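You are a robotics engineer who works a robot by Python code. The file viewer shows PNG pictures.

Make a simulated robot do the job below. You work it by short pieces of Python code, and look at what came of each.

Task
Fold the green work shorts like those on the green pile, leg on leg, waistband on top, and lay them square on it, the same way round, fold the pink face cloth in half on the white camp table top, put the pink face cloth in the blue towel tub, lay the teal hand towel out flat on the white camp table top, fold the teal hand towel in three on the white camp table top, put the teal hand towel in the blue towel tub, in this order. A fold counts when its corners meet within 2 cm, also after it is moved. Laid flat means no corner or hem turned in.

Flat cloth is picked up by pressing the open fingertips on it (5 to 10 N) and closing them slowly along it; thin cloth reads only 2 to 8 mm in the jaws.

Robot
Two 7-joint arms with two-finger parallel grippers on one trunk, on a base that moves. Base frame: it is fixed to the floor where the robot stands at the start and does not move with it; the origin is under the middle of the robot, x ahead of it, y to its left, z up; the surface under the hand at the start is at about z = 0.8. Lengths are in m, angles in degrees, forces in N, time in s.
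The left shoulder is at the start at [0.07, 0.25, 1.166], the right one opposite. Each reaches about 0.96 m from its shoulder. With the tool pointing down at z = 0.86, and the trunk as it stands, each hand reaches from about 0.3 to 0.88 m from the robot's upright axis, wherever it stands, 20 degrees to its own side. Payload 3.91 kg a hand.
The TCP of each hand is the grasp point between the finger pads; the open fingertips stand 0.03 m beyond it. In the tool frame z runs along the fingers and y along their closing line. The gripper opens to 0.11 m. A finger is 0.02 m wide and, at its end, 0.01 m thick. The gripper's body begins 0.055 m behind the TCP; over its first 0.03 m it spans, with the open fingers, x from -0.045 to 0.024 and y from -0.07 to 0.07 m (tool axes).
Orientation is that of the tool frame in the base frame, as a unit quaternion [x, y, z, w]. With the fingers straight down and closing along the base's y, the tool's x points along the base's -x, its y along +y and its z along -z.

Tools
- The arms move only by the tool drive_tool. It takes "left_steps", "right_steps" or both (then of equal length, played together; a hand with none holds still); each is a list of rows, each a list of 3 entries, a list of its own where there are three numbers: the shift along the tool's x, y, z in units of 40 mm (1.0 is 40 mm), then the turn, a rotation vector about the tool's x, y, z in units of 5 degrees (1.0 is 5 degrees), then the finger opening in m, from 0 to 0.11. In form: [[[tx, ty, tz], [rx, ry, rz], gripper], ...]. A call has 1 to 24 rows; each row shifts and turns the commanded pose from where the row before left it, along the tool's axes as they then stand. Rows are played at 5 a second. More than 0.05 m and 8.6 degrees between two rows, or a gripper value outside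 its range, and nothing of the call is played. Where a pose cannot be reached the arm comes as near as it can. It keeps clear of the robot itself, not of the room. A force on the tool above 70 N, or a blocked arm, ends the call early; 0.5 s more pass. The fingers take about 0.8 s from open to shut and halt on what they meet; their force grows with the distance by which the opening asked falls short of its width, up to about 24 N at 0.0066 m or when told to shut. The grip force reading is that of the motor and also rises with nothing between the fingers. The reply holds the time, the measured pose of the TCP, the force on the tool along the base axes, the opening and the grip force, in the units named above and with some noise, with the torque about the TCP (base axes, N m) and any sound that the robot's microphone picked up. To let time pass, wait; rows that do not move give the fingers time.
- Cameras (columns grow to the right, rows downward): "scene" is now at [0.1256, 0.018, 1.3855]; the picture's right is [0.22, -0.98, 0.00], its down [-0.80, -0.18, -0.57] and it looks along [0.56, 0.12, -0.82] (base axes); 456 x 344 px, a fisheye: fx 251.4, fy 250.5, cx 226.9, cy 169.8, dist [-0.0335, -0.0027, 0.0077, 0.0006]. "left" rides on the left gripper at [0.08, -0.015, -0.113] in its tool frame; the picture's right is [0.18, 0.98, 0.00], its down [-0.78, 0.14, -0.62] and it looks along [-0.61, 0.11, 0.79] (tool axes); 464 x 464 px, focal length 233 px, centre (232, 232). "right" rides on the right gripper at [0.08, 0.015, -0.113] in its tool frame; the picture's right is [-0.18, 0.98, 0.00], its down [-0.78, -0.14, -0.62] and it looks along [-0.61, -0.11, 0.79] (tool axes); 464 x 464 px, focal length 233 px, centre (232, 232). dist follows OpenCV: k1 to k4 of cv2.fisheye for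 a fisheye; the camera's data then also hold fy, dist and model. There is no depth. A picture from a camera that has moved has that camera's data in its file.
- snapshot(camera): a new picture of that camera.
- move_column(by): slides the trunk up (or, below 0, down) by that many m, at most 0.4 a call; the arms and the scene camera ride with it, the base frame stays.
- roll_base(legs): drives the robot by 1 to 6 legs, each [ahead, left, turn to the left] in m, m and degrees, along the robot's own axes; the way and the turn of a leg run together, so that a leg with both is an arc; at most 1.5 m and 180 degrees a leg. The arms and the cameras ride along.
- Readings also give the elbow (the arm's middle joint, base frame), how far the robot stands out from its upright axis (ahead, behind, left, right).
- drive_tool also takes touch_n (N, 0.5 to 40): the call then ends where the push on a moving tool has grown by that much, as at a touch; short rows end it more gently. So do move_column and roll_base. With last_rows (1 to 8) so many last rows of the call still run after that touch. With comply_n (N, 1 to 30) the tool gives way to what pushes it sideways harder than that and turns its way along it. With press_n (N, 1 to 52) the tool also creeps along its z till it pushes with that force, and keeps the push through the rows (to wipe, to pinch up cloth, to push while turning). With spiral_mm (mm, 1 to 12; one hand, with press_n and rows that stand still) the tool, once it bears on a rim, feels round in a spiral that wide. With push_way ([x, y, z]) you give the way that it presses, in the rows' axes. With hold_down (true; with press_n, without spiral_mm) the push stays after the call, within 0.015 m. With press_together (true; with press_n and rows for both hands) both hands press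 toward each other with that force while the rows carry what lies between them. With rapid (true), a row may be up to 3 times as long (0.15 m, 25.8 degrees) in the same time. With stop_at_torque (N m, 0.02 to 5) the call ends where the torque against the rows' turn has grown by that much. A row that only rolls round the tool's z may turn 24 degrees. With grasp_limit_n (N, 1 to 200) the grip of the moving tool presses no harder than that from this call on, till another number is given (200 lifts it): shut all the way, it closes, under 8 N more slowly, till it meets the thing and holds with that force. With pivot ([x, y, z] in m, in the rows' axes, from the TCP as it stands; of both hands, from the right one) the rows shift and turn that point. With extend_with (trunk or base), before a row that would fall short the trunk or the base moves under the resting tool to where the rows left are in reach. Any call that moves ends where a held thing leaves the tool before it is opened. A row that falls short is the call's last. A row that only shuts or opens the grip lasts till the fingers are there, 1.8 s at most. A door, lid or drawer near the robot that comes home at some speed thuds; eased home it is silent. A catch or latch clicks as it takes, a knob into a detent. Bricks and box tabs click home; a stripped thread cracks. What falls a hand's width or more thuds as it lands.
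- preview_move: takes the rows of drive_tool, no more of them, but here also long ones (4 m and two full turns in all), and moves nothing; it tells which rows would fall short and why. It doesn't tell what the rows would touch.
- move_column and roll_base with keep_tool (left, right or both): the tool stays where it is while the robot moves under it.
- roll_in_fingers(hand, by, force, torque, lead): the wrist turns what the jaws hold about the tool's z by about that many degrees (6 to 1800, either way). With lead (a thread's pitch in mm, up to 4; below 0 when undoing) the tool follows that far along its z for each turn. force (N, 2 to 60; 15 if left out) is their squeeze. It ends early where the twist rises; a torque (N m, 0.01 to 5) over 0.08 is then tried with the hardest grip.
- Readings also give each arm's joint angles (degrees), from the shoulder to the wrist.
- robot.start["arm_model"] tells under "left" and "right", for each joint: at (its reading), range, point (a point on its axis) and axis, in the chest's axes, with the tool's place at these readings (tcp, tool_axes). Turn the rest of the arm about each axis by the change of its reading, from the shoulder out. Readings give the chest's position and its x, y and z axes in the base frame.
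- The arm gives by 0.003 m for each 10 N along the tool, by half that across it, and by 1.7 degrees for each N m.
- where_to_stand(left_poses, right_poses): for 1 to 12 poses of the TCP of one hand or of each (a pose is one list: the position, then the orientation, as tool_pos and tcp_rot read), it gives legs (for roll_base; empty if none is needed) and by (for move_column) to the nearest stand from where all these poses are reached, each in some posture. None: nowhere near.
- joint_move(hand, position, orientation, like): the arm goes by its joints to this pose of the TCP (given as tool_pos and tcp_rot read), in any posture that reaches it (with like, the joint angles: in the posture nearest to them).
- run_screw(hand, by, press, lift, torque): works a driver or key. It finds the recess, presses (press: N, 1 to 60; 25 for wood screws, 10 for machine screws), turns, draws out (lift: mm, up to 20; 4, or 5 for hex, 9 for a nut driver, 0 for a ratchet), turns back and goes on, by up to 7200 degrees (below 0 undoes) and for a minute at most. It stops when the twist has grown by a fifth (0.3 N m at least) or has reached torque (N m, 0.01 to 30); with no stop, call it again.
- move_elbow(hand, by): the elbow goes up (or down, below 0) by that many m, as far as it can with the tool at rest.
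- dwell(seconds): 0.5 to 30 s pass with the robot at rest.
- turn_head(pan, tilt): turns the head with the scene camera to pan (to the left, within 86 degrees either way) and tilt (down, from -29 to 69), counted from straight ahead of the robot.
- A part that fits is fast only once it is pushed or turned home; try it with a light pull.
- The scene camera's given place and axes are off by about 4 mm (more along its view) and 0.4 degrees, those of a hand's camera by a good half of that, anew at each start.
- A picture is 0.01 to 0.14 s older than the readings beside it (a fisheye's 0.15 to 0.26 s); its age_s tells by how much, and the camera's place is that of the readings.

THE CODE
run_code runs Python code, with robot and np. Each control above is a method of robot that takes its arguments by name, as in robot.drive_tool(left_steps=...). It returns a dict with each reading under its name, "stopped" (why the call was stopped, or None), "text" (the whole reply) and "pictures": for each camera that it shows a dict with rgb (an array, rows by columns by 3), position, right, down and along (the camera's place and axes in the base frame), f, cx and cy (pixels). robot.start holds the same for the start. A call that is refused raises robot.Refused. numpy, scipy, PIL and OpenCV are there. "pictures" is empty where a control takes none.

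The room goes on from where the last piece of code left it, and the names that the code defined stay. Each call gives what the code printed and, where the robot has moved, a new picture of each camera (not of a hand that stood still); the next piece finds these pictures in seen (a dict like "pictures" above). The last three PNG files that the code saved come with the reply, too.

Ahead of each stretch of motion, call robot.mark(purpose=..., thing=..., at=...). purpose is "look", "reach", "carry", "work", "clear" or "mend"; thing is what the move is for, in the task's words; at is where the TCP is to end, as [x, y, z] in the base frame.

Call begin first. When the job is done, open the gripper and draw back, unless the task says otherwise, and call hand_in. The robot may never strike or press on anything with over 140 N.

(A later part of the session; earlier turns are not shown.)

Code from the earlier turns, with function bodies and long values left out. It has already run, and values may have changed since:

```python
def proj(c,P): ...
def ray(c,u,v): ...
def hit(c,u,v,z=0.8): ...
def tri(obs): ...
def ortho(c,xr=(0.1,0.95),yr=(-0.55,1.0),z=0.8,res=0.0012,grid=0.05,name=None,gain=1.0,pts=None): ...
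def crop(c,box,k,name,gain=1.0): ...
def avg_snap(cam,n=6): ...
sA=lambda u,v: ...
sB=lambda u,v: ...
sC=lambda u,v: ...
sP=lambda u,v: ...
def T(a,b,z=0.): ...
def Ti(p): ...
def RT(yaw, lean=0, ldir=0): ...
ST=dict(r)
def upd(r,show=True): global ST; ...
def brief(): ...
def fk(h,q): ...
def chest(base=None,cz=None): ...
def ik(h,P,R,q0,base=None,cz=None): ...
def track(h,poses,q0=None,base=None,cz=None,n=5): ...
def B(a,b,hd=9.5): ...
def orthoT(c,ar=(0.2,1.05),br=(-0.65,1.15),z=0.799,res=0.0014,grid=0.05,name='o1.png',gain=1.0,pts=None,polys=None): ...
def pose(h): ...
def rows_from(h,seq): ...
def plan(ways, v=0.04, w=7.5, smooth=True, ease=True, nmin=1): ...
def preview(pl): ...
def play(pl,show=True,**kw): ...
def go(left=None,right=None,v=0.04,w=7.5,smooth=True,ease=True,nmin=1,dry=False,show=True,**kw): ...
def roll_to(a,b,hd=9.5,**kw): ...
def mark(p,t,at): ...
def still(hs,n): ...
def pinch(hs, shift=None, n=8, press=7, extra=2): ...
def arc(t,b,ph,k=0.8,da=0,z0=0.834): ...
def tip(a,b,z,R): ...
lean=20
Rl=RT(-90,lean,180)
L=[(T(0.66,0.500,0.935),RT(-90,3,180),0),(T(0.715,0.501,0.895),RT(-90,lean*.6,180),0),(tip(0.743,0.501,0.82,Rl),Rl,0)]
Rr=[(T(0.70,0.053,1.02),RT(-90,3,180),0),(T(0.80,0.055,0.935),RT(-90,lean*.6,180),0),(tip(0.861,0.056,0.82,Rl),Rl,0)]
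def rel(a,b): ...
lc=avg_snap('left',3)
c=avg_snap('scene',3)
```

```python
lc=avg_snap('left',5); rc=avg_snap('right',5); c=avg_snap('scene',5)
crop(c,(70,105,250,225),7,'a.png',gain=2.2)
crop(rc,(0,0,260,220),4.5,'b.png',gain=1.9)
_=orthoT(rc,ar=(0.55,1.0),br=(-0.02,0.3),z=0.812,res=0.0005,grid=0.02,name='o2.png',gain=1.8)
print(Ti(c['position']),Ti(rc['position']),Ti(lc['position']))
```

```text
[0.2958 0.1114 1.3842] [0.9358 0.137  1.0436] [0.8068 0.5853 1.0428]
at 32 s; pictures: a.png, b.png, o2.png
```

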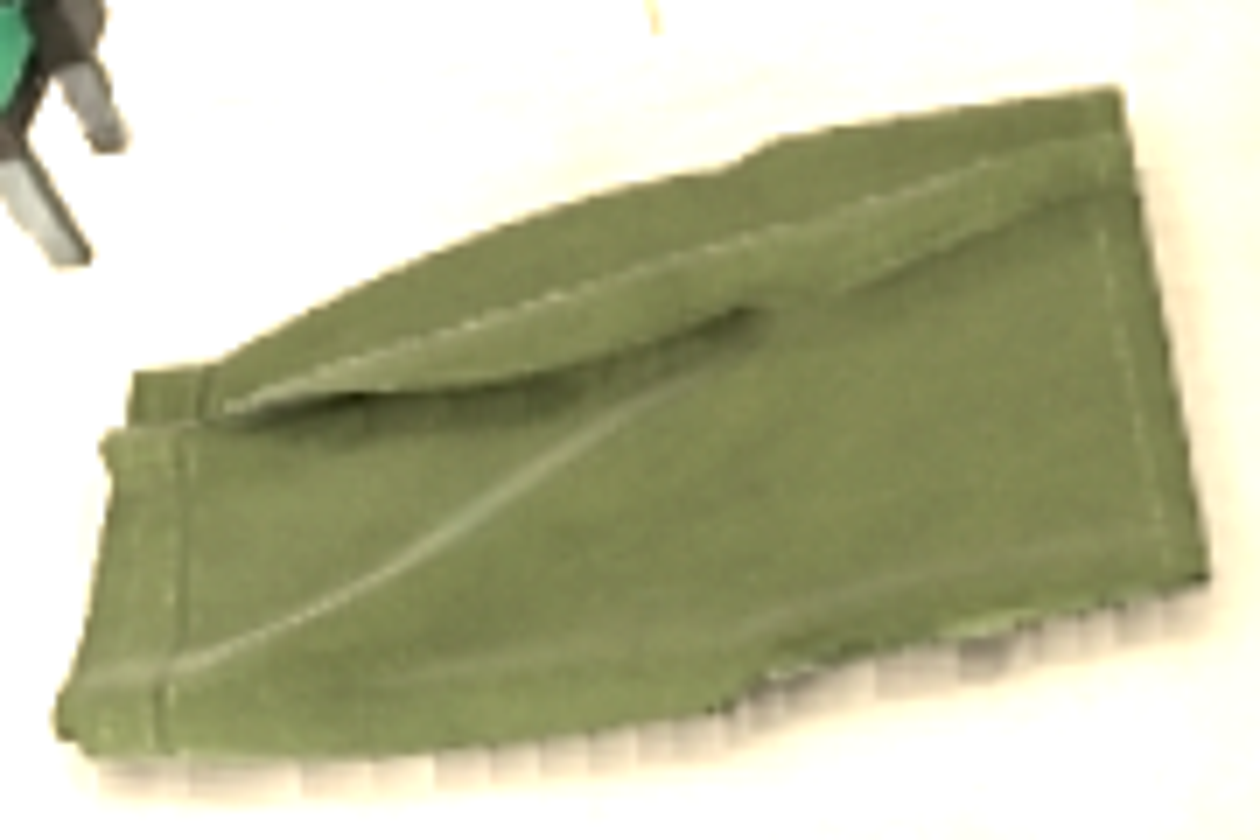

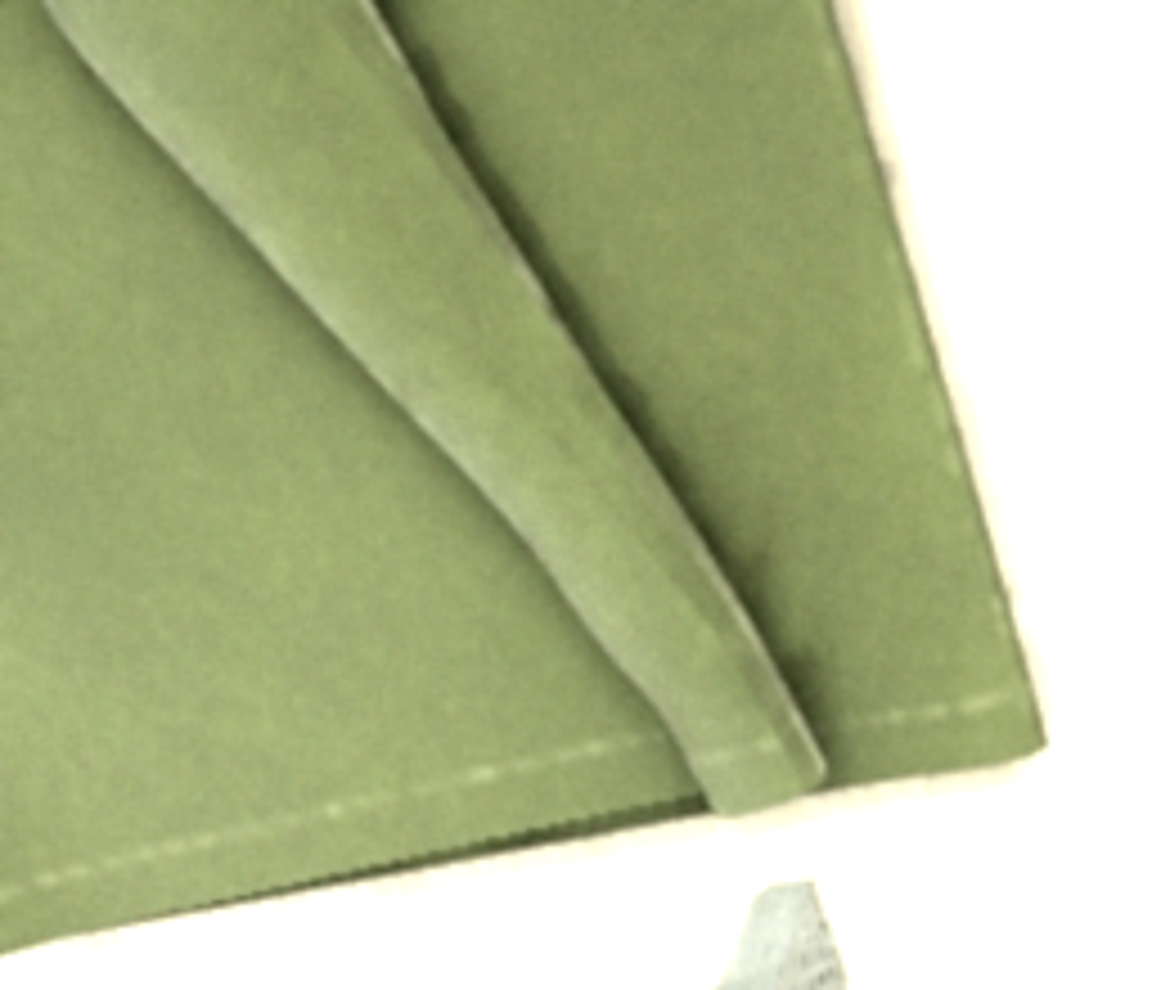

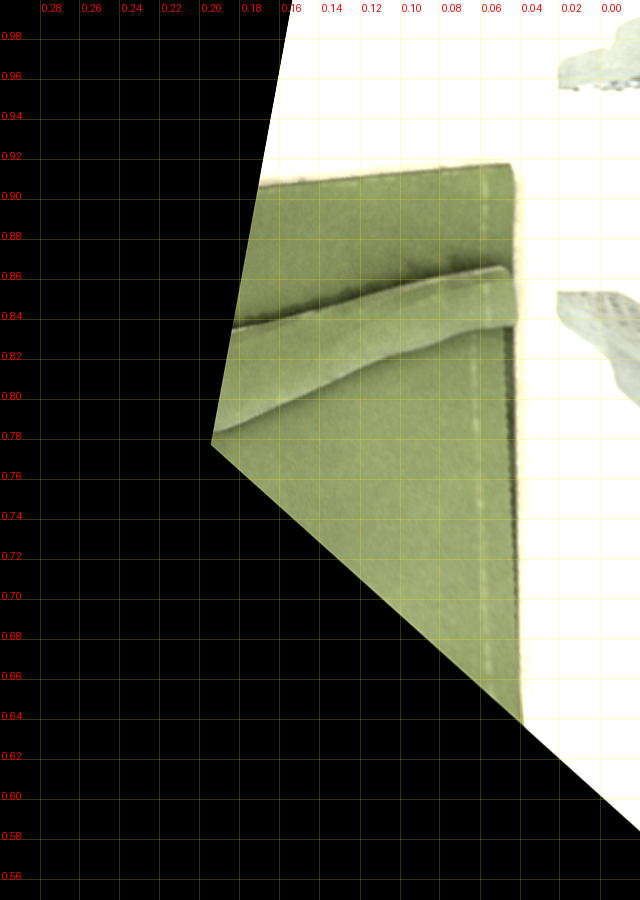

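```python
Pl=T(0.72,0.435,0.93); Rl=RT(-166.5)
q0=np.array(ST['left_joint angles']); pc,Rc=chest()
rng=np.random.default_rng(0); sols=[]
for i in range(60):
    s=np.array([rng.uniform(20,130),rng.uniform(10,70),rng.choice([-1,1])*rng.uniform(40,140),90,rng.uniform(-150,150),rng.choice([-80,80]),rng.uniform(-150,150)])
    q,e,er=ik('left',Pl,Rl,s)
    if e<0.5 and er<0.3:
        path=np.array([Ti(Rc@fk('left',q0+(q-q0)*t)[0]+pc) for t in np.linspace(0,1,21)])
        dev=np.linalg.norm(path-np.linspace(path[0],path[-1],21),axis=1).max()
        sols.append((round(dev,2),np.round(q),np.round(Ti(Rc@fk('left',q)[2][3]+pc),2),round(path[:,2].min(),2)))
for s in sorted(sols,key=lambda s:s[0]): print(s)
```

```text
(np.float64(0.17), array([-41., 145.,   7., 111., -55.,  39.,  49.]), array([0.51, 0.56, 1.4 ]), np.float64(0.93))
(np.float64(0.23), array([  55.,   64.,  -54.,  111.,   78.,  -99., -119.]), array([0.46, 0.69, 1.07]), np.float64(0.9))
(np.float64(0.24), array([  63.,   66.,  -64.,  111.,   80.,  -95., -118.]), array([0.46, 0.7 , 1.09]), np.float64(0.9))
(np.float64(0.24), array([  64.,   66.,  -66.,  111.,   81.,  -94., -118.]), array([0.46, 0.7 , 1.1 ]), np.float64(0.89))
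(np.float64(0.24), array([  37.,   53.,  -28.,  111., -113.,  113.,   57.]), array([0.46, 0.66, 0.98]), np.float64(0.92))
(np.float64(0.24), array([  40.,   56.,  -33.,  111., -110.,  110.,   58.]), array([0.46, 0.67, 1.  ]), np.float64(0.92))
(np.float64(0.24), array([  37.,   53.,  -28.,  111., -113.,  113.,   57.]), array([0.46, 0.66, 0.98]), np.float64(0.92))
(np.float64(0.24), array([  43.,   59.,  -38.,  111., -108.,  107.,   59.]), array([0.46, 0.68, 1.02]), np.float64(0.92))
(np.float64(0.24), array([  37.,   53.,  -28.,  111., -113.,  113.,   57.]), array([0.46, 0.66, 0.98]), np.float64(0.92))
(np.float64(0.24), array([  37.,   53.,  -28.,  111., -113.,  113.,   57.]), array([0.46, 0.66, 0.98]), np.float64(0.92))
(np.float64(0.24), array([  43.,   58.,  -37.,  111., -108.,  107.,   59.]), array([0.46, 0.67, 1.02]), np.float64(0.92))
(np.float64(0.25), array([  79.,   68.,  -84.,  111.,   85.,  -88., -117.]), array([0.46, 0.7 , 1.14]), np.float64(0.89))
(np.float64(0.25), array([  84.,   68.,  -90.,  111.,   86.,  -86., -117.]), array([0.47, 0.7 , 1.15]), np.float64(0.89))
(np.float64(0.25), array([  92.,   68., -100.,  111.,   88.,  -82., -117.]), array([0.47, 0.7 , 1.17]), np.float64(0.88))
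(np.float64(0.26), array([ 101.,   67., -111.,  111.,   90.,  -78., -117.]), array([0.47, 0.7 , 1.19]), np.float64(0.87))
(np.float64(0.26), array([  95.,   67., -104.,  111.,   89.,  -81., -117.]), array([0.47, 0.7 , 1.18]), np.float64(0.88))
(np.float64(0.26), array([ 77.,  68., -82., 111., -96.,  88.,  63.]), array([0.46, 0.7 , 1.13]), np.float64(0.92))
(np.float64(0.27), array([ 84.,  68., -90., 111., -94.,  86.,  63.]), array([0.47, 0.7 , 1.15]), np.float64(0.92))
(np.float64(0.27), array([ 84.,  68., -90., 111., -94.,  86.,  63.]), array([0.47, 0.7 , 1.15]), np.float64(0.92))
(np.float64(0.27), array([ 88.,  68., -95., 111., -93.,  84.,  63.]), array([0.47, 0.7 , 1.16]), np.float64(0.92))
(np.float64(0.28), array([  99.,   67., -109.,  111.,  -90.,   79.,   63.]), array([0.47, 0.7 , 1.19]), np.float64(0.92))
(np.float64(0.28), array([  95.,   67., -104.,  111.,  -91.,   81.,   63.]), array([0.47, 0.7 , 1.18]), np.float64(0.92))
(np.float64(0.28), array([  98.,   67., -107.,  111.,  -91.,   80.,   63.]), array([0.47, 0.7 , 1.18]), np.float64(0.92))
(np.float64(0.29), array([ 112.,   64., -125.,  111.,  -86.,   73.,   63.]), array([0.48, 0.69, 1.23]), np.float64(0.92))
(np.float64(0.3), array([ 126.,   57., -145.,  111.,  -79.,   62.,   62.]), array([0.49, 0.67, 1.29]), np.float64(0.91))
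(np.float64(0.3), array([ 126.,   57., -145.,  111.,  -79.,   62.,   62.]), array([0.49, 0.67, 1.29]), np.float64(0.91))
(np.float64(0.84), array([ 123.,  -21.,  140.,  111., -112.,  -49.,  131.]), array([0.57, 0.19, 1.36]), np.float64(0.8))
(np.float64(0.84), array([ 123.,  -21.,  140.,  111., -112.,  -49.,  131.]), array([0.57, 0.19, 1.36]), np.float64(0.8))
(np.float64(0.84), array([ 123.,  -21.,  140.,  111., -112.,  -49.,  131.]), array([0.57, 0.19, 1.36]), np.float64(0.8))
(np.float64(0.84), array([ 123.,  -21.,  140.,  111., -112.,  -49.,  131.]), array([0.57, 0.19, 1.36]), np.float64(0.8))
(np.float64(0.84), array([ 123.,  -21.,  140.,  111., -112.,  -49.,  131.]), array([0.57, 0.19, 1.36]), np.float64(0.8))
(np.float64(0.84), array([ 123.,  -21.,  140.,  111., -112.,  -49.,  131.]), array([0.57, 0.19, 1.36]), np.float64(0.8))
(np.float64(0.84), array([ 123.,  -21.,  140.,  111., -112.,  -49.,  131.]), array([0.57, 0.19, 1.36]), np.float64(0.8))
(np.float64(0.84), array([ 123.,  -21.,  140.,  111., -112.,  -49.,  131.]), array([0.57, 0.19, 1.36]), np.float64(0.8))
(np.float64(0.84), array([ 123.,  -21.,  140.,  111., -112.,  -49.,  131.]), array([0.57, 0.19, 1.36]), np.float64(0.8))
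(np.float64(0.84), array([ 123.,  -21.,  140.,  111., -112.,  -49.,  131.]), array([0.57, 0.19, 1.36]), np.float64(0.8))
(np.float64(0.88), array([123., -21., 140., 111.,  68.,  49., -49.]), array([0.57, 0.19, 1.36]), np.float64(0.83))
(np.float64(0.88), array([123., -21., 140., 111.,  68.,  49., -49.]), array([0.57, 0.19, 1.36]), np.float64(0.83))
(np.float64(0.88), array([ 126.,  -17.,  145.,  111., -119.,  -43.,  135.]), array([0.57, 0.22, 1.38]), np.float64(0.78))
(np.float64(0.88), array([ 126.,  -17.,  145.,  111., -119.,  -43.,  135.]), array([0.57, 0.22, 1.38]), np.float64(0.78))
(np.float64(0.88), array([123., -21., 140., 111.,  68.,  49., -49.]), array([0.57, 0.19, 1.36]), np.float64(0.83))
(np.float64(0.88), array([123., -21., 140., 111.,  68.,  49., -49.]), array([0.57, 0.19, 1.36]), np.float64(0.83))
(np.float64(0.91), array([126., -17., 145., 111.,  61.,  43., -45.]), array([0.57, 0.22, 1.38]), np.float64(0.81))
(np.float64(0.91), array([126., -17., 145., 111.,  61.,  43., -45.]), array([0.57, 0.22, 1.38]), np.float64(0.81))
(np.float64(0.91), array([126., -17., 145., 111.,  61.,  43., -45.]), array([0.57, 0.22, 1.38]), np.float64(0.81))
(np.float64(0.91), array([126., -17., 145., 111.,  61.,  43., -45.]), array([0.57, 0.22, 1.38]), np.float64(0.81))
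at 32 s; pictures: none, as the robot has not moved
```

```python
mark('mend','green work shorts',T(0.705,0.435,0.84))
try:
    r=upd(robot.joint_move(hand='left',position=list(map(float,T(0.71,0.44,0.94))),orientation=list(map(float,RT(-166.5).as_quat())),like=[70,66,-73,111,82,-92,-118]))
except robot.Refused as e: print('refused',e)
```

```text
t 37.6 stopped None base [0.1445, 0.1446, 3.6] T [0.1664 0.1188] chest z 1.1661
  left T [0.71   0.4405 0.9401] z-ax [-0. -0. -1.] x-ax [ 0.97  0.23 -0.  ] F [0.0, 0.0, 0.1] w 0.0601 gf 0.0 q [  68.   69.  -69.  115.   83.  -93. -116.]
  right T [0.9206 0.0561 0.9302] z-ax [-0.  0. -1.] x-ax [0. 1. 0.] F [0.0, 0.0, 0.1] w 0.0601 gf 0.1 q [  90.   -1. -101.   42.  -82.   83.  -53.]
at 38 s; pictures: scene, left
```

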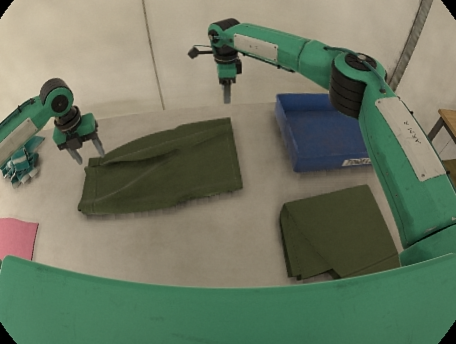

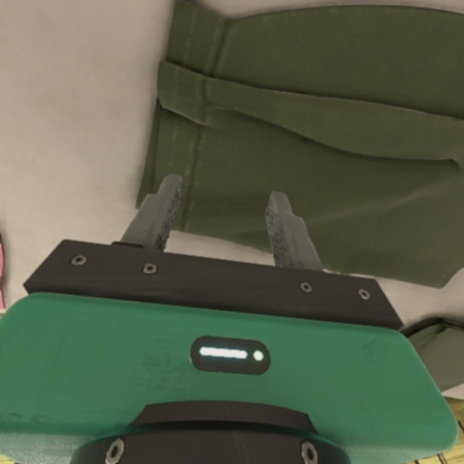

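```python
lc=avg_snap('left',4)
_=orthoT(lc,ar=(0.55,0.92),br=(0.15,0.58),z=0.815,res=0.0005,grid=0.02,name='o2.png',gain=1.8)
crop(lc,(120,0,464,240),3.6,'a.png',gain=2.0)
print(Ti(lc['position']))
```

```text
[0.7852 0.4733 1.0532]
at 38 s; pictures: o2.png, a.png
```

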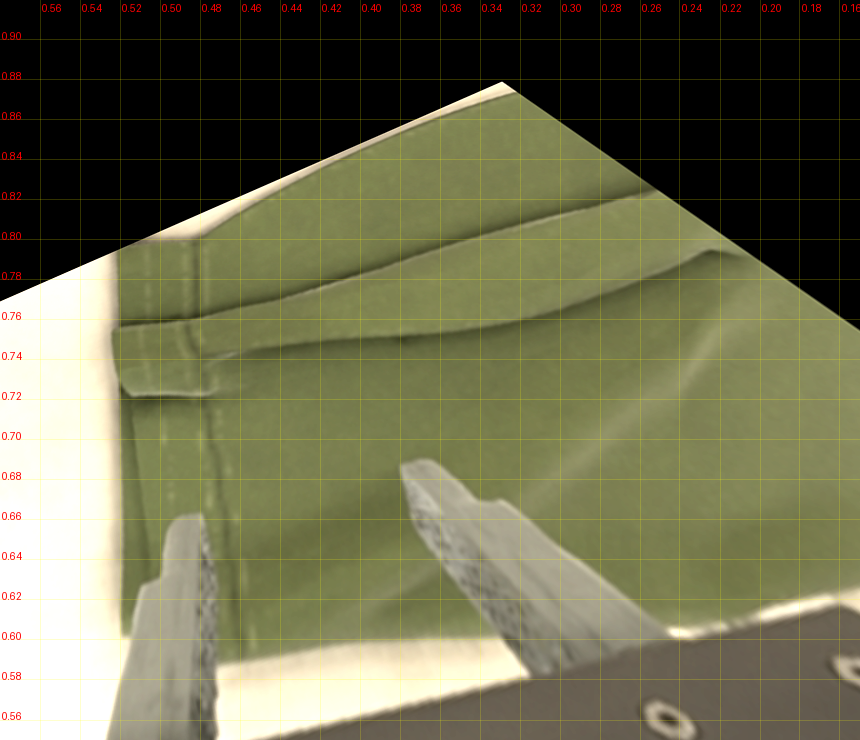

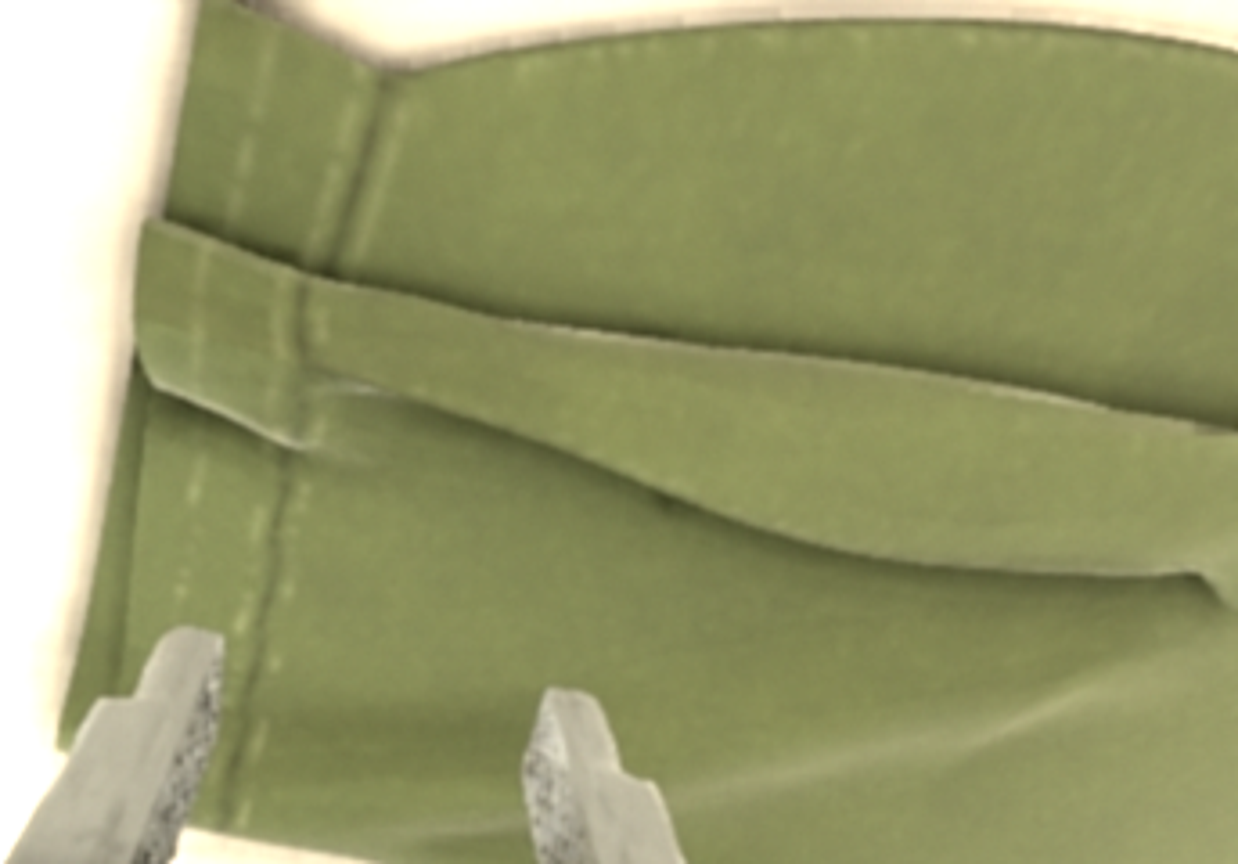

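```python
mark('mend','green work shorts',T(0.79,0.1165,0.838))
L=[(T(0.712,0.441,0.89),RT(-166.5),0.10),(T(0.712,0.441,0.845),RT(-166.5),0.11)]
Rr=[(T(0.81,0.11,0.89),RT(-150),0.10),(T(0.788,0.1165,0.845),RT(-160),0.11)]
go(L,Rr,dry=True)
r=go(L,Rr,v=0.03)
r=upd(robot.drive_tool(**still(('left','right'),5),press_n=2.5))
```

```text
rows 11 every row is in reach
t 40.3 stopped None base [0.1445, 0.1446, 3.6] T [0.1664 0.1188] chest z 1.1654
  left T [0.7118 0.441  0.8447] z-ax [ 0.  0. -1.] x-ax [0.97 0.23 0.  ] F [0.6, 0.1, -0.2] w 0.11 gf 0.0 q [  60.   67.  -73.  111.   75.  -84. -117.]
  right T [0.7878 0.117  0.8448] z-ax [ 0. -0. -1.] x-ax [ 0.94  0.34 -0.  ] F [0.2, -0.1, 0.1] w 0.11 gf 0.0 q [  89.    4. -108.   74.  -86.   72.   43.]
  >> left joints allow a turn about the tool's z of: [50.0, -290.0] | right joints allow a turn about the tool's z of: [130.0, -210.0]
t 41.6 stopped None base [0.1445, 0.1446, 3.6] T [0.1664 0.1188] chest z 1.1655
  left T [0.7115 0.4404 0.8411] z-ax [ 0.  0. -1.] x-ax [0.97 0.23 0.  ] F [0.3, 0.3, 0.2] w 0.11 gf 0.2 q [  59.   67.  -73.  111.   74.  -83. -117.]
  right T [0.7878 0.1168 0.8408] z-ax [-0. -0. -1.] x-ax [ 0.94  0.34 -0.  ] F [0.1, -0.2, 0.2] w 0.11 gf 0.1 q [  88.    4. -108.   74.  -87.   72.   43.]
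  >> left joints allow a turn about the tool's z of: [50.0, -290.0] | right joints allow a turn about the tool's z of: [130.0, -210.0]
at 42 s; pictures: scene, right, left
```

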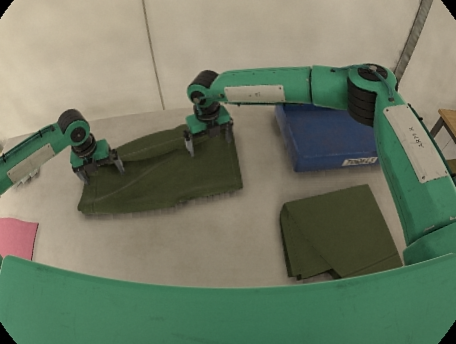

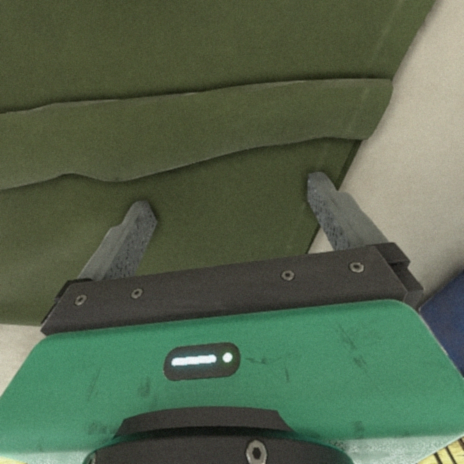

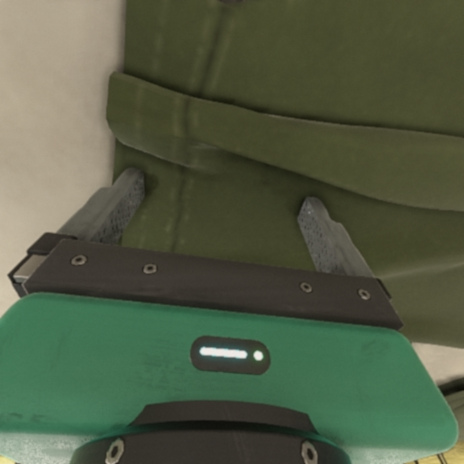

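```python
mark('mend','green work shorts',T(0.903,0.1165,0.84))
L=[(T(0.725,0.440,0.840),None,None),(T(0.827,0.440,0.840),None,None)]
Rr=[(T(0.80,0.1175,0.8395),None,None),(T(0.903,0.1175,0.8395),None,None)]
r=go(L,Rr,v=0.012)
c=avg_snap('scene',3); crop(c,(70,90,260,225),6.5,'a.png',gain=2.0)
```

```text
t 44.3 stopped None base [0.1445, 0.1446, 3.6] T [0.1664 0.1188] chest z 1.1655
  left T [0.8269 0.4409 0.8399] z-ax [ 0.  0. -1.] x-ax [0.97 0.23 0.  ] F [-0.6, -0.5, 0.4] w 0.11 gf 0.1 q [  64.   55.  -72.   89.   75.  -86. -128.]
  right T [0.9038 0.1165 0.8396] z-ax [-0. -0. -1.] x-ax [ 0.94  0.34 -0.  ] F [-0.5, -0.2, 0.4] w 0.11 gf 0.1 q [  83.   -9. -105.   35.  -82.   77.   18.]
  >> left joints allow a turn about the tool's z of: [40.0, -320.0] | right joints allow a turn about the tool's z of: [150.0, -190.0]
at 44 s; pictures: scene, right, left, a.png
```

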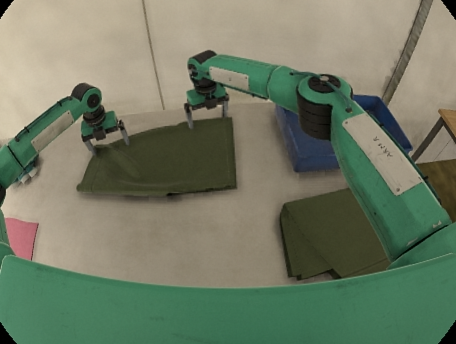

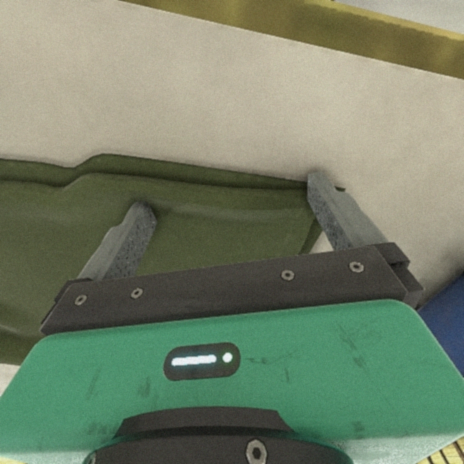

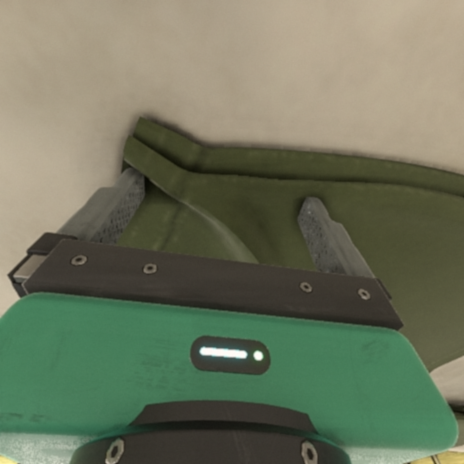

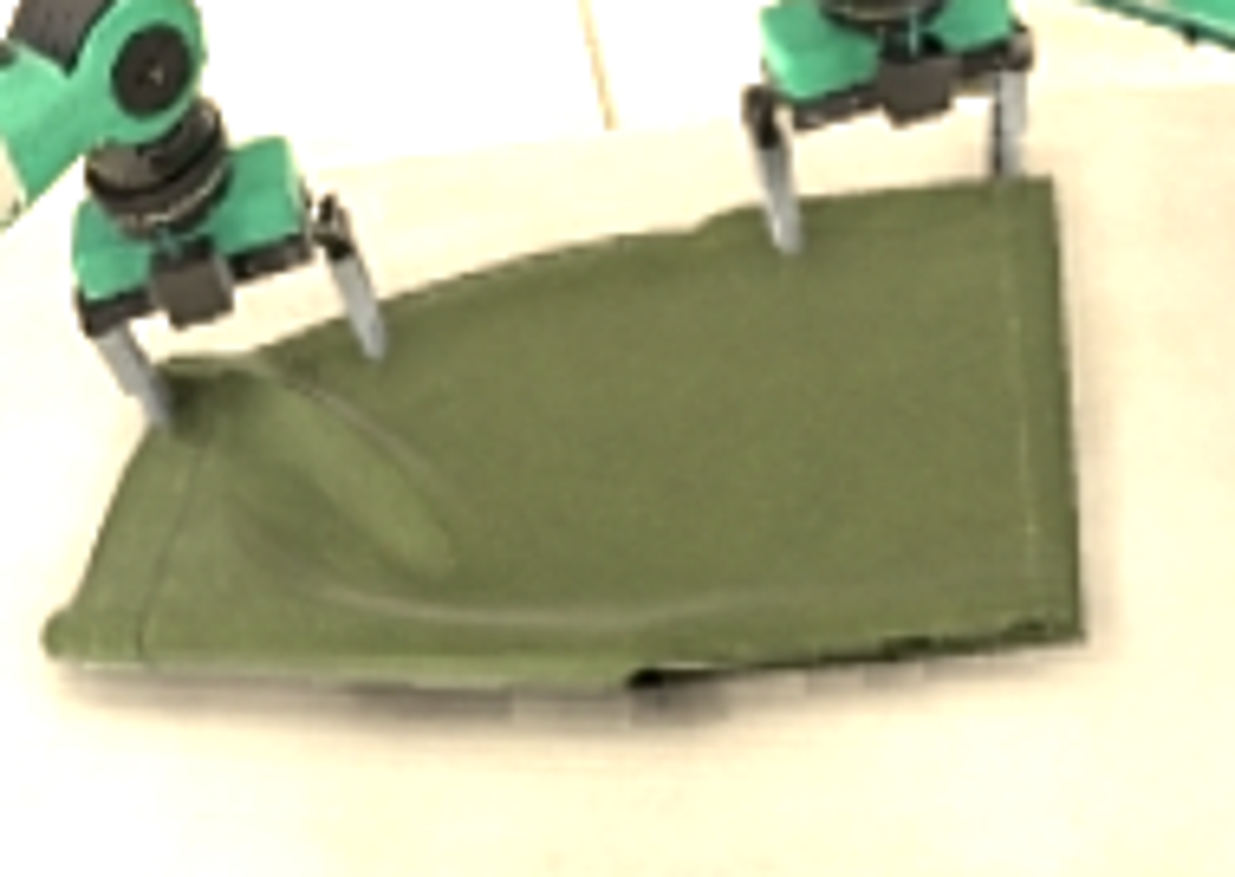

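```python
mark('clear','green work shorts',T(0.88,0.1165,0.92))
L=[(T(0.827,0.440,0.87),None,None),(T(0.82,0.44,0.92),None,None)]
Rr=[(T(0.903,0.1175,0.87),None,None),(T(0.885,0.1175,0.92),None,None)]
r=go(L,Rr,v=0.025)
lc=avg_snap('left',4); rc=avg_snap('right',4); c=avg_snap('scene',4)
crop(lc,(80,60,380,260),4,'a.png',gain=2.0)
crop(rc,(100,60,400,260),4,'b.png',gain=1.8)
_=orthoT(c,ar=(0.55,1.05),br=(-0.05,0.65),z=0.808,res=0.0007,name='o1.png',gain=1.7)
```

```text
t 45.8 stopped None base [0.1445, 0.1446, 3.6] T [0.1664 0.1188] chest z 1.1651
  left T [0.8201 0.4392 0.9198] z-ax [ 0. -0. -1.] x-ax [0.97 0.23 0.  ] F [0.7, -0.4, 0.0] w 0.11 gf 0.0 q [  70.   57.  -70.   93.   79.  -94. -126.]
  right T [0.8852 0.1176 0.9196] z-ax [ 0.  0. -1.] x-ax [0.94 0.34 0.  ] F [0.3, -0.1, 0.3] w 0.11 gf 0.0 q [  91.   -4. -103.   49.  -81.   81.   26.]
  >> left joints allow a turn about the tool's z of: [40.0, -300.0] | right joints allow a turn about the tool's z of: [150.0, -190.0]
at 46 s; pictures: scene, right, left, a.png, b.png, o1.png
```

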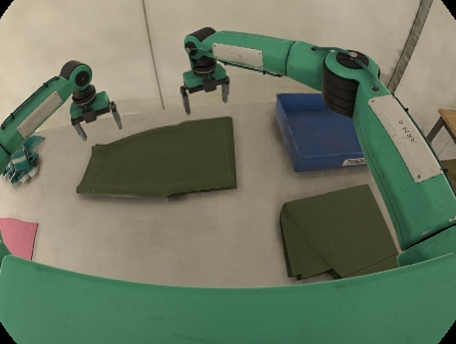

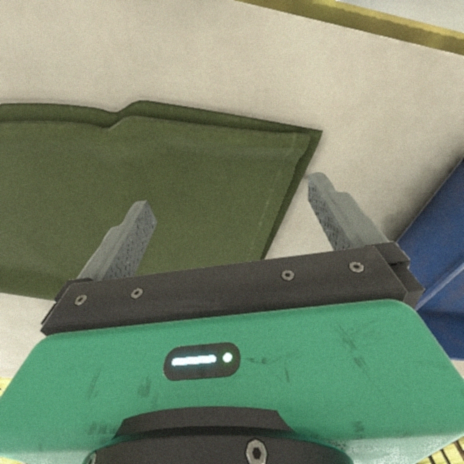

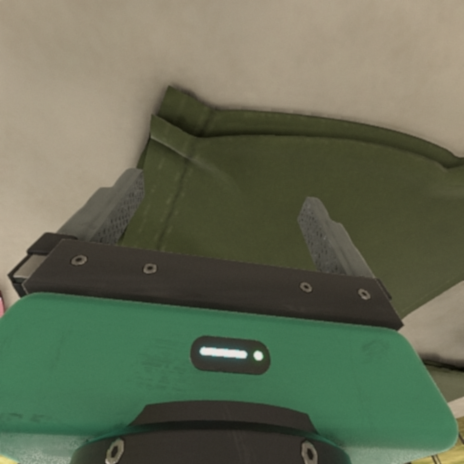

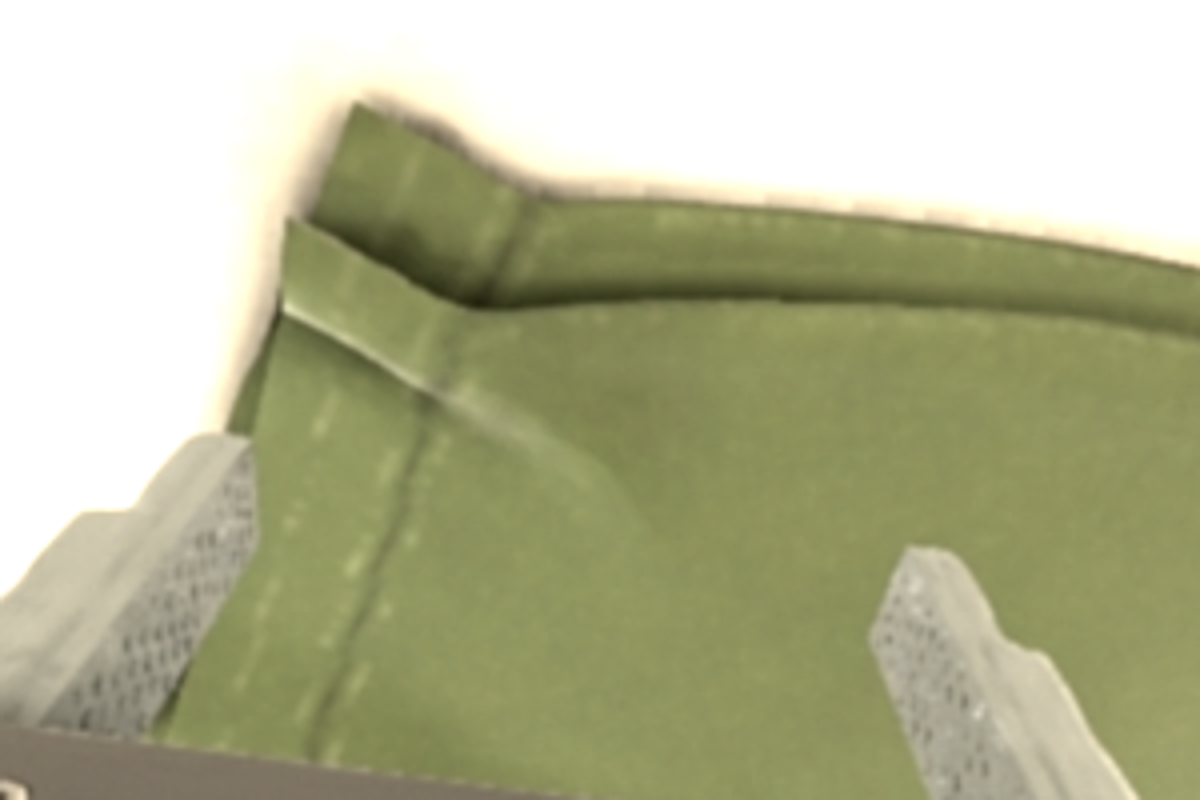

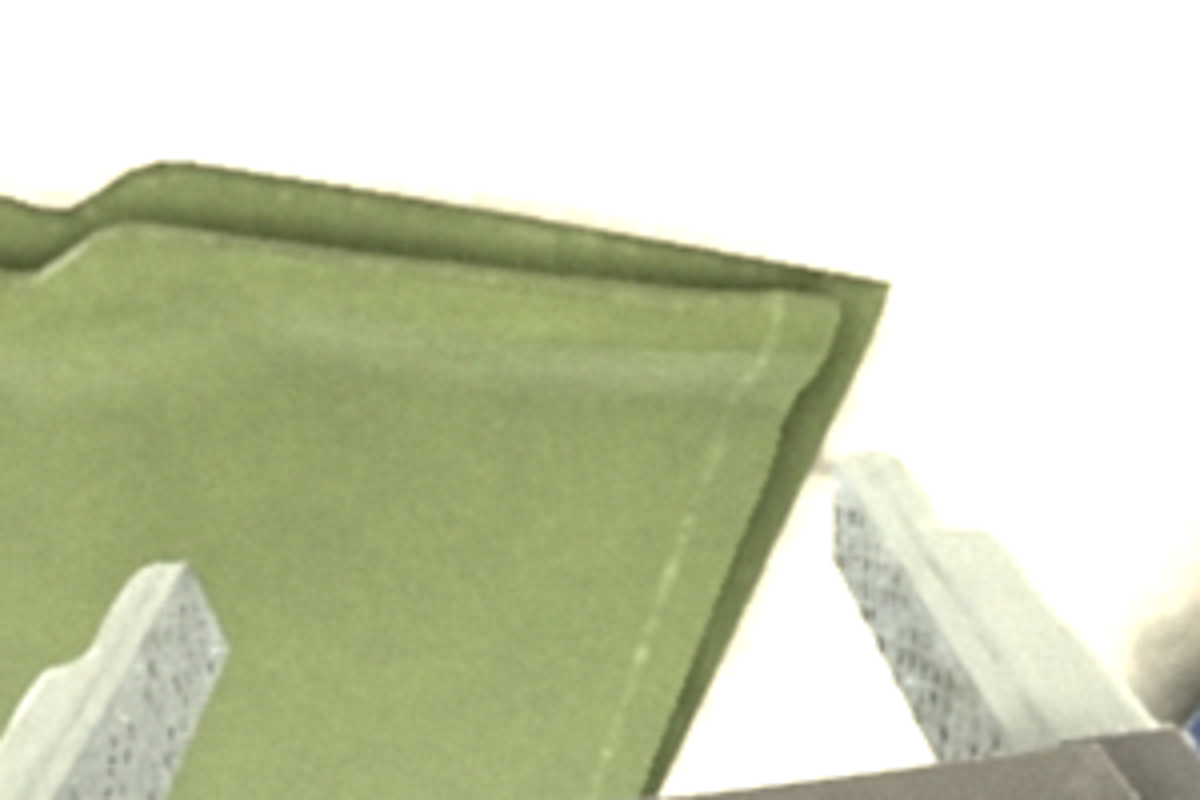

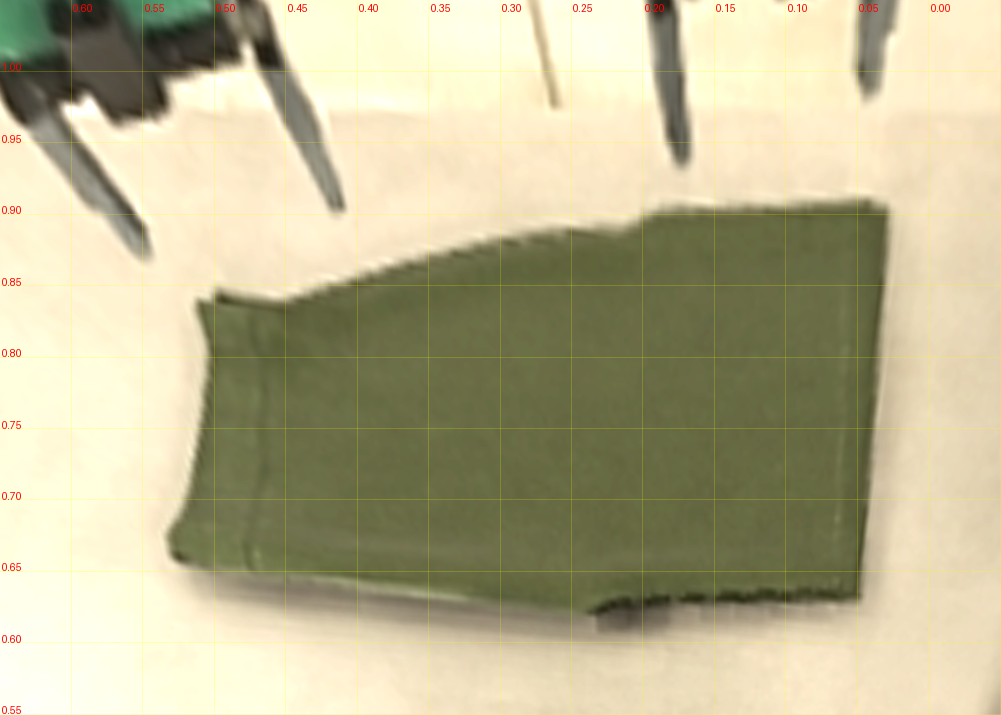

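```python
crop(c,(70,130,130,205),12,'c.png',gain=2.0)
_=orthoT(lc,ar=(0.68,0.92),br=(0.25,0.58),z=0.806,res=0.0004,grid=0.02,name='o2.png',gain=1.9)
_=orthoT(rc,ar=(0.74,0.98),br=(-0.02,0.3),z=0.806,res=0.0004,grid=0.02,name='o3.png',gain=1.7)
fa=lambda u,v:(lc,80+u/4-.5,60+v/4-.5)
for n,o in dict(bot=fa(355,100),top=fa(289,216),kink=fa(284,310)).items(): print(n,[Ti(hit(*o,z)) for z in (0.803,0.815,0.83)])
```

```text
bot [array([0.8532, 0.5115, 0.803 ]), array([0.8554, 0.5094, 0.815 ]), array([0.8581, 0.5068, 0.83  ])]
top [array([0.8256, 0.5196, 0.803 ]), array([0.8292, 0.5171, 0.815 ]), array([0.8337, 0.514 , 0.83  ])]
kink [array([0.8048, 0.5164, 0.803 ]), array([0.8095, 0.5141, 0.815 ]), array([0.8154, 0.5112, 0.83  ])]
at 46 s; pictures: c.png, o2.png, o3.png
```

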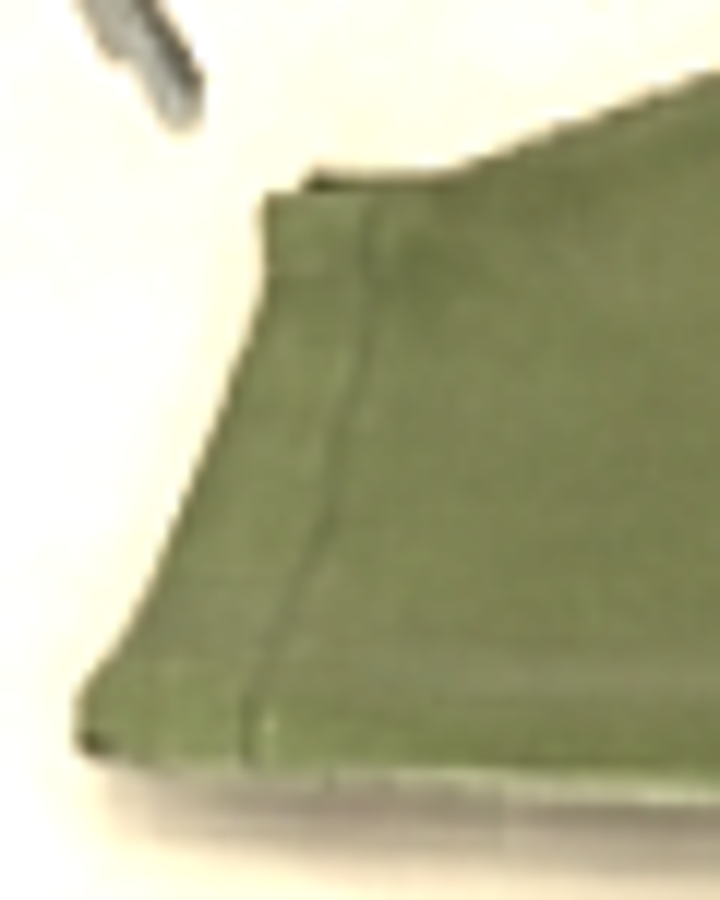

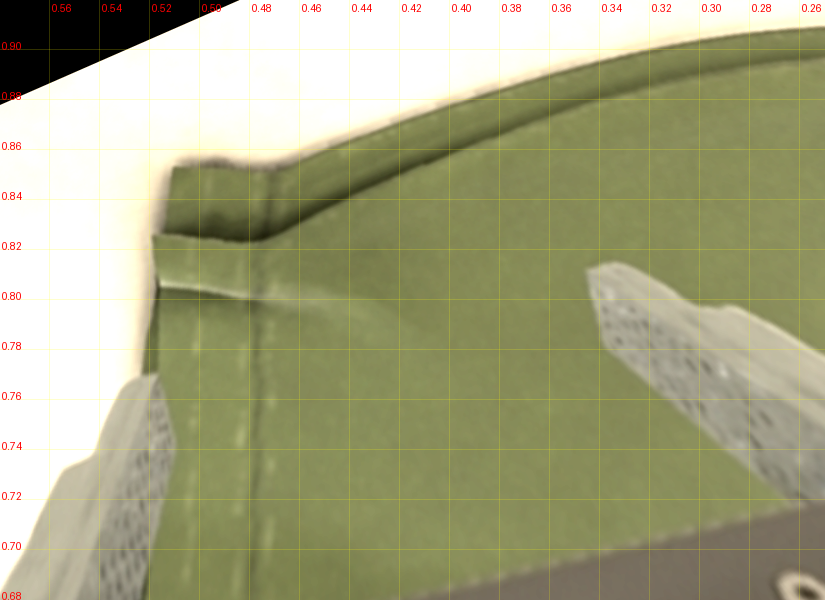

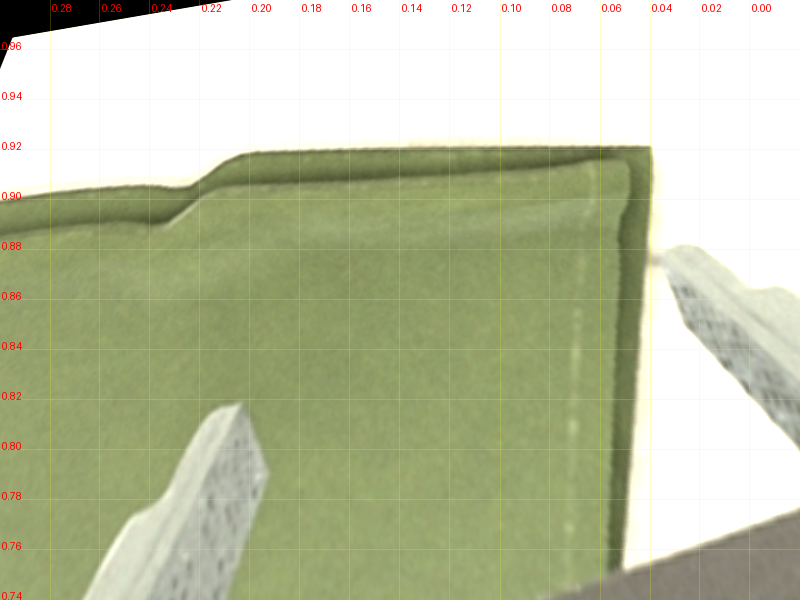

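```python
fs=lambda u,v:(c,70+u/12-.5,130+v/12-.5)
pb=hit(*fa(355,100),0.803); ub=proj(c,pb); ob=np.array(fs(310,172)[1:]); off=ub-ob; print('scene offset px',off)
for n,(a,s) in dict(top=(fa(289,216),fs(263,195)),kink=(fa(284,310),fs(266,262))).items():
    p,e=tri([a,(c,s[1]+off[0],s[2]+off[1])]); print(n,Ti(p),e)
print('fold end at waist',[Ti(hit(c,fs(78,738)[1]+off[0],fs(78,738)[2]+off[1],z)) for z in (0.803,0.815,0.825)])
```

```text
scene offset px [-2.0742 -0.1646]
top [0.831  0.5153 0.8196] [array([ 1.1, -0. ]), array([-0.3,  0. ])]
kink [0.8102 0.5124 0.8145] [array([ 2.3, -0.1]), array([-0.6,  0.1])]
fold end at waist [array([0.667 , 0.5422, 0.803 ]), array([0.6593, 0.5333, 0.815 ]), array([0.6529, 0.5259, 0.825 ])]
at 46 s; pictures: none, as the robot has not moved
```

```python
mark('mend','green work shorts',T(0.817,0.497,0.84))
go([(T(0.806,0.495,0.875),RT(-180),0.014),(T(0.807,0.497,0.856),RT(-180),0.014),(T(0.817,0.497,0.843),RT(-180),0.014)],v=0.013,w=4)
r=upd(robot.drive_tool(**still(('left',),6),press_n=6))
lc=avg_snap('left',3); crop(lc,(80,60,380,260),4,'b.png',gain=2.0)
mark('clear','green work shorts',T(0.82,0.48,0.90))
go([(T(0.819,0.497,0.86),None,None),(T(0.82,0.485,0.90),None,0.03)],v=0.02)
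lc=avg_snap('left',4); c=avg_snap('scene',4)
crop(lc,(80,60,380,260),4,'a.png',gain=2.0)
_=orthoT(lc,ar=(0.68,0.92),br=(0.25,0.58),z=0.808,res=0.0004,grid=0.02,name='o2.png',gain=1.9)
```

```text
t 48.2 stopped None base [0.1445, 0.1446, 3.6] T [0.1664 0.1188] chest z 1.1651
  left T [0.8177 0.498  0.8432] z-ax [-0.  0. -1.] x-ax [ 1.  0. -0.] F [0.1, -0.9, 0.1] w 0.0137 gf 0.1 q [  64.   60.  -72.   88.   77.  -85. -147.]
  right T [0.8848 0.1179 0.9193] z-ax [-0. -0. -1.] x-ax [ 0.94  0.34 -0.  ] F [0.1, -0.2, 0.1] w 0.11 gf 0.1 q [  91.   -4. -103.   49.  -81.   81.   26.]
  >> left joints allow a turn about the tool's z of: [20.0, -320.0]
t 49.6 stopped None base [0.1445, 0.1446, 3.6] T [0.1664 0.1188] chest z 1.1653
  left T [0.8175 0.4977 0.8372] z-ax [-0.  0. -1.] x-ax [ 1.  0. -0.] F [0.0, -0.4, 5.3] w 0.0137 gf 0.0 q [  63.   60.  -72.   88.   77.  -84. -147.]
  right T [0.8843 0.1175 0.9197] z-ax [-0. -0. -1.] x-ax [ 0.94  0.34 -0.  ] F [0.1, 0.1, 0.2] w 0.11 gf 0.1 q [  91.   -4. -103.   49.  -81.   81.   26.]
  >> left joints allow a turn about the tool's z of: [20.0, -320.0]
t 51.2 stopped None base [0.1445, 0.1446, 3.6] T [0.1664 0.1188] chest z 1.1654
  left T [0.8195 0.4852 0.897 ] z-ax [-0.  0. -1.] x-ax [ 1.  0. -0.] F [0.6, -0.3, 0.0] w 0.0304 gf 0.1 q [  67.   60.  -69.   91.   79.  -91. -145.]
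  right T [0.8847 0.1177 0.9196] z-ax [-0. -0. -1.] x-ax [ 0.94  0.34 -0.  ] F [0.1, 0.1, 0.2] w 0.11 gf 0.1 q [  91.   -4. -103.   49.  -81.   81.   26.]
  >> left joints allow a turn about the tool's z of: [20.0, -320.0]
at 51 s; pictures: scene, left, b.png, a.png, o2.png
```

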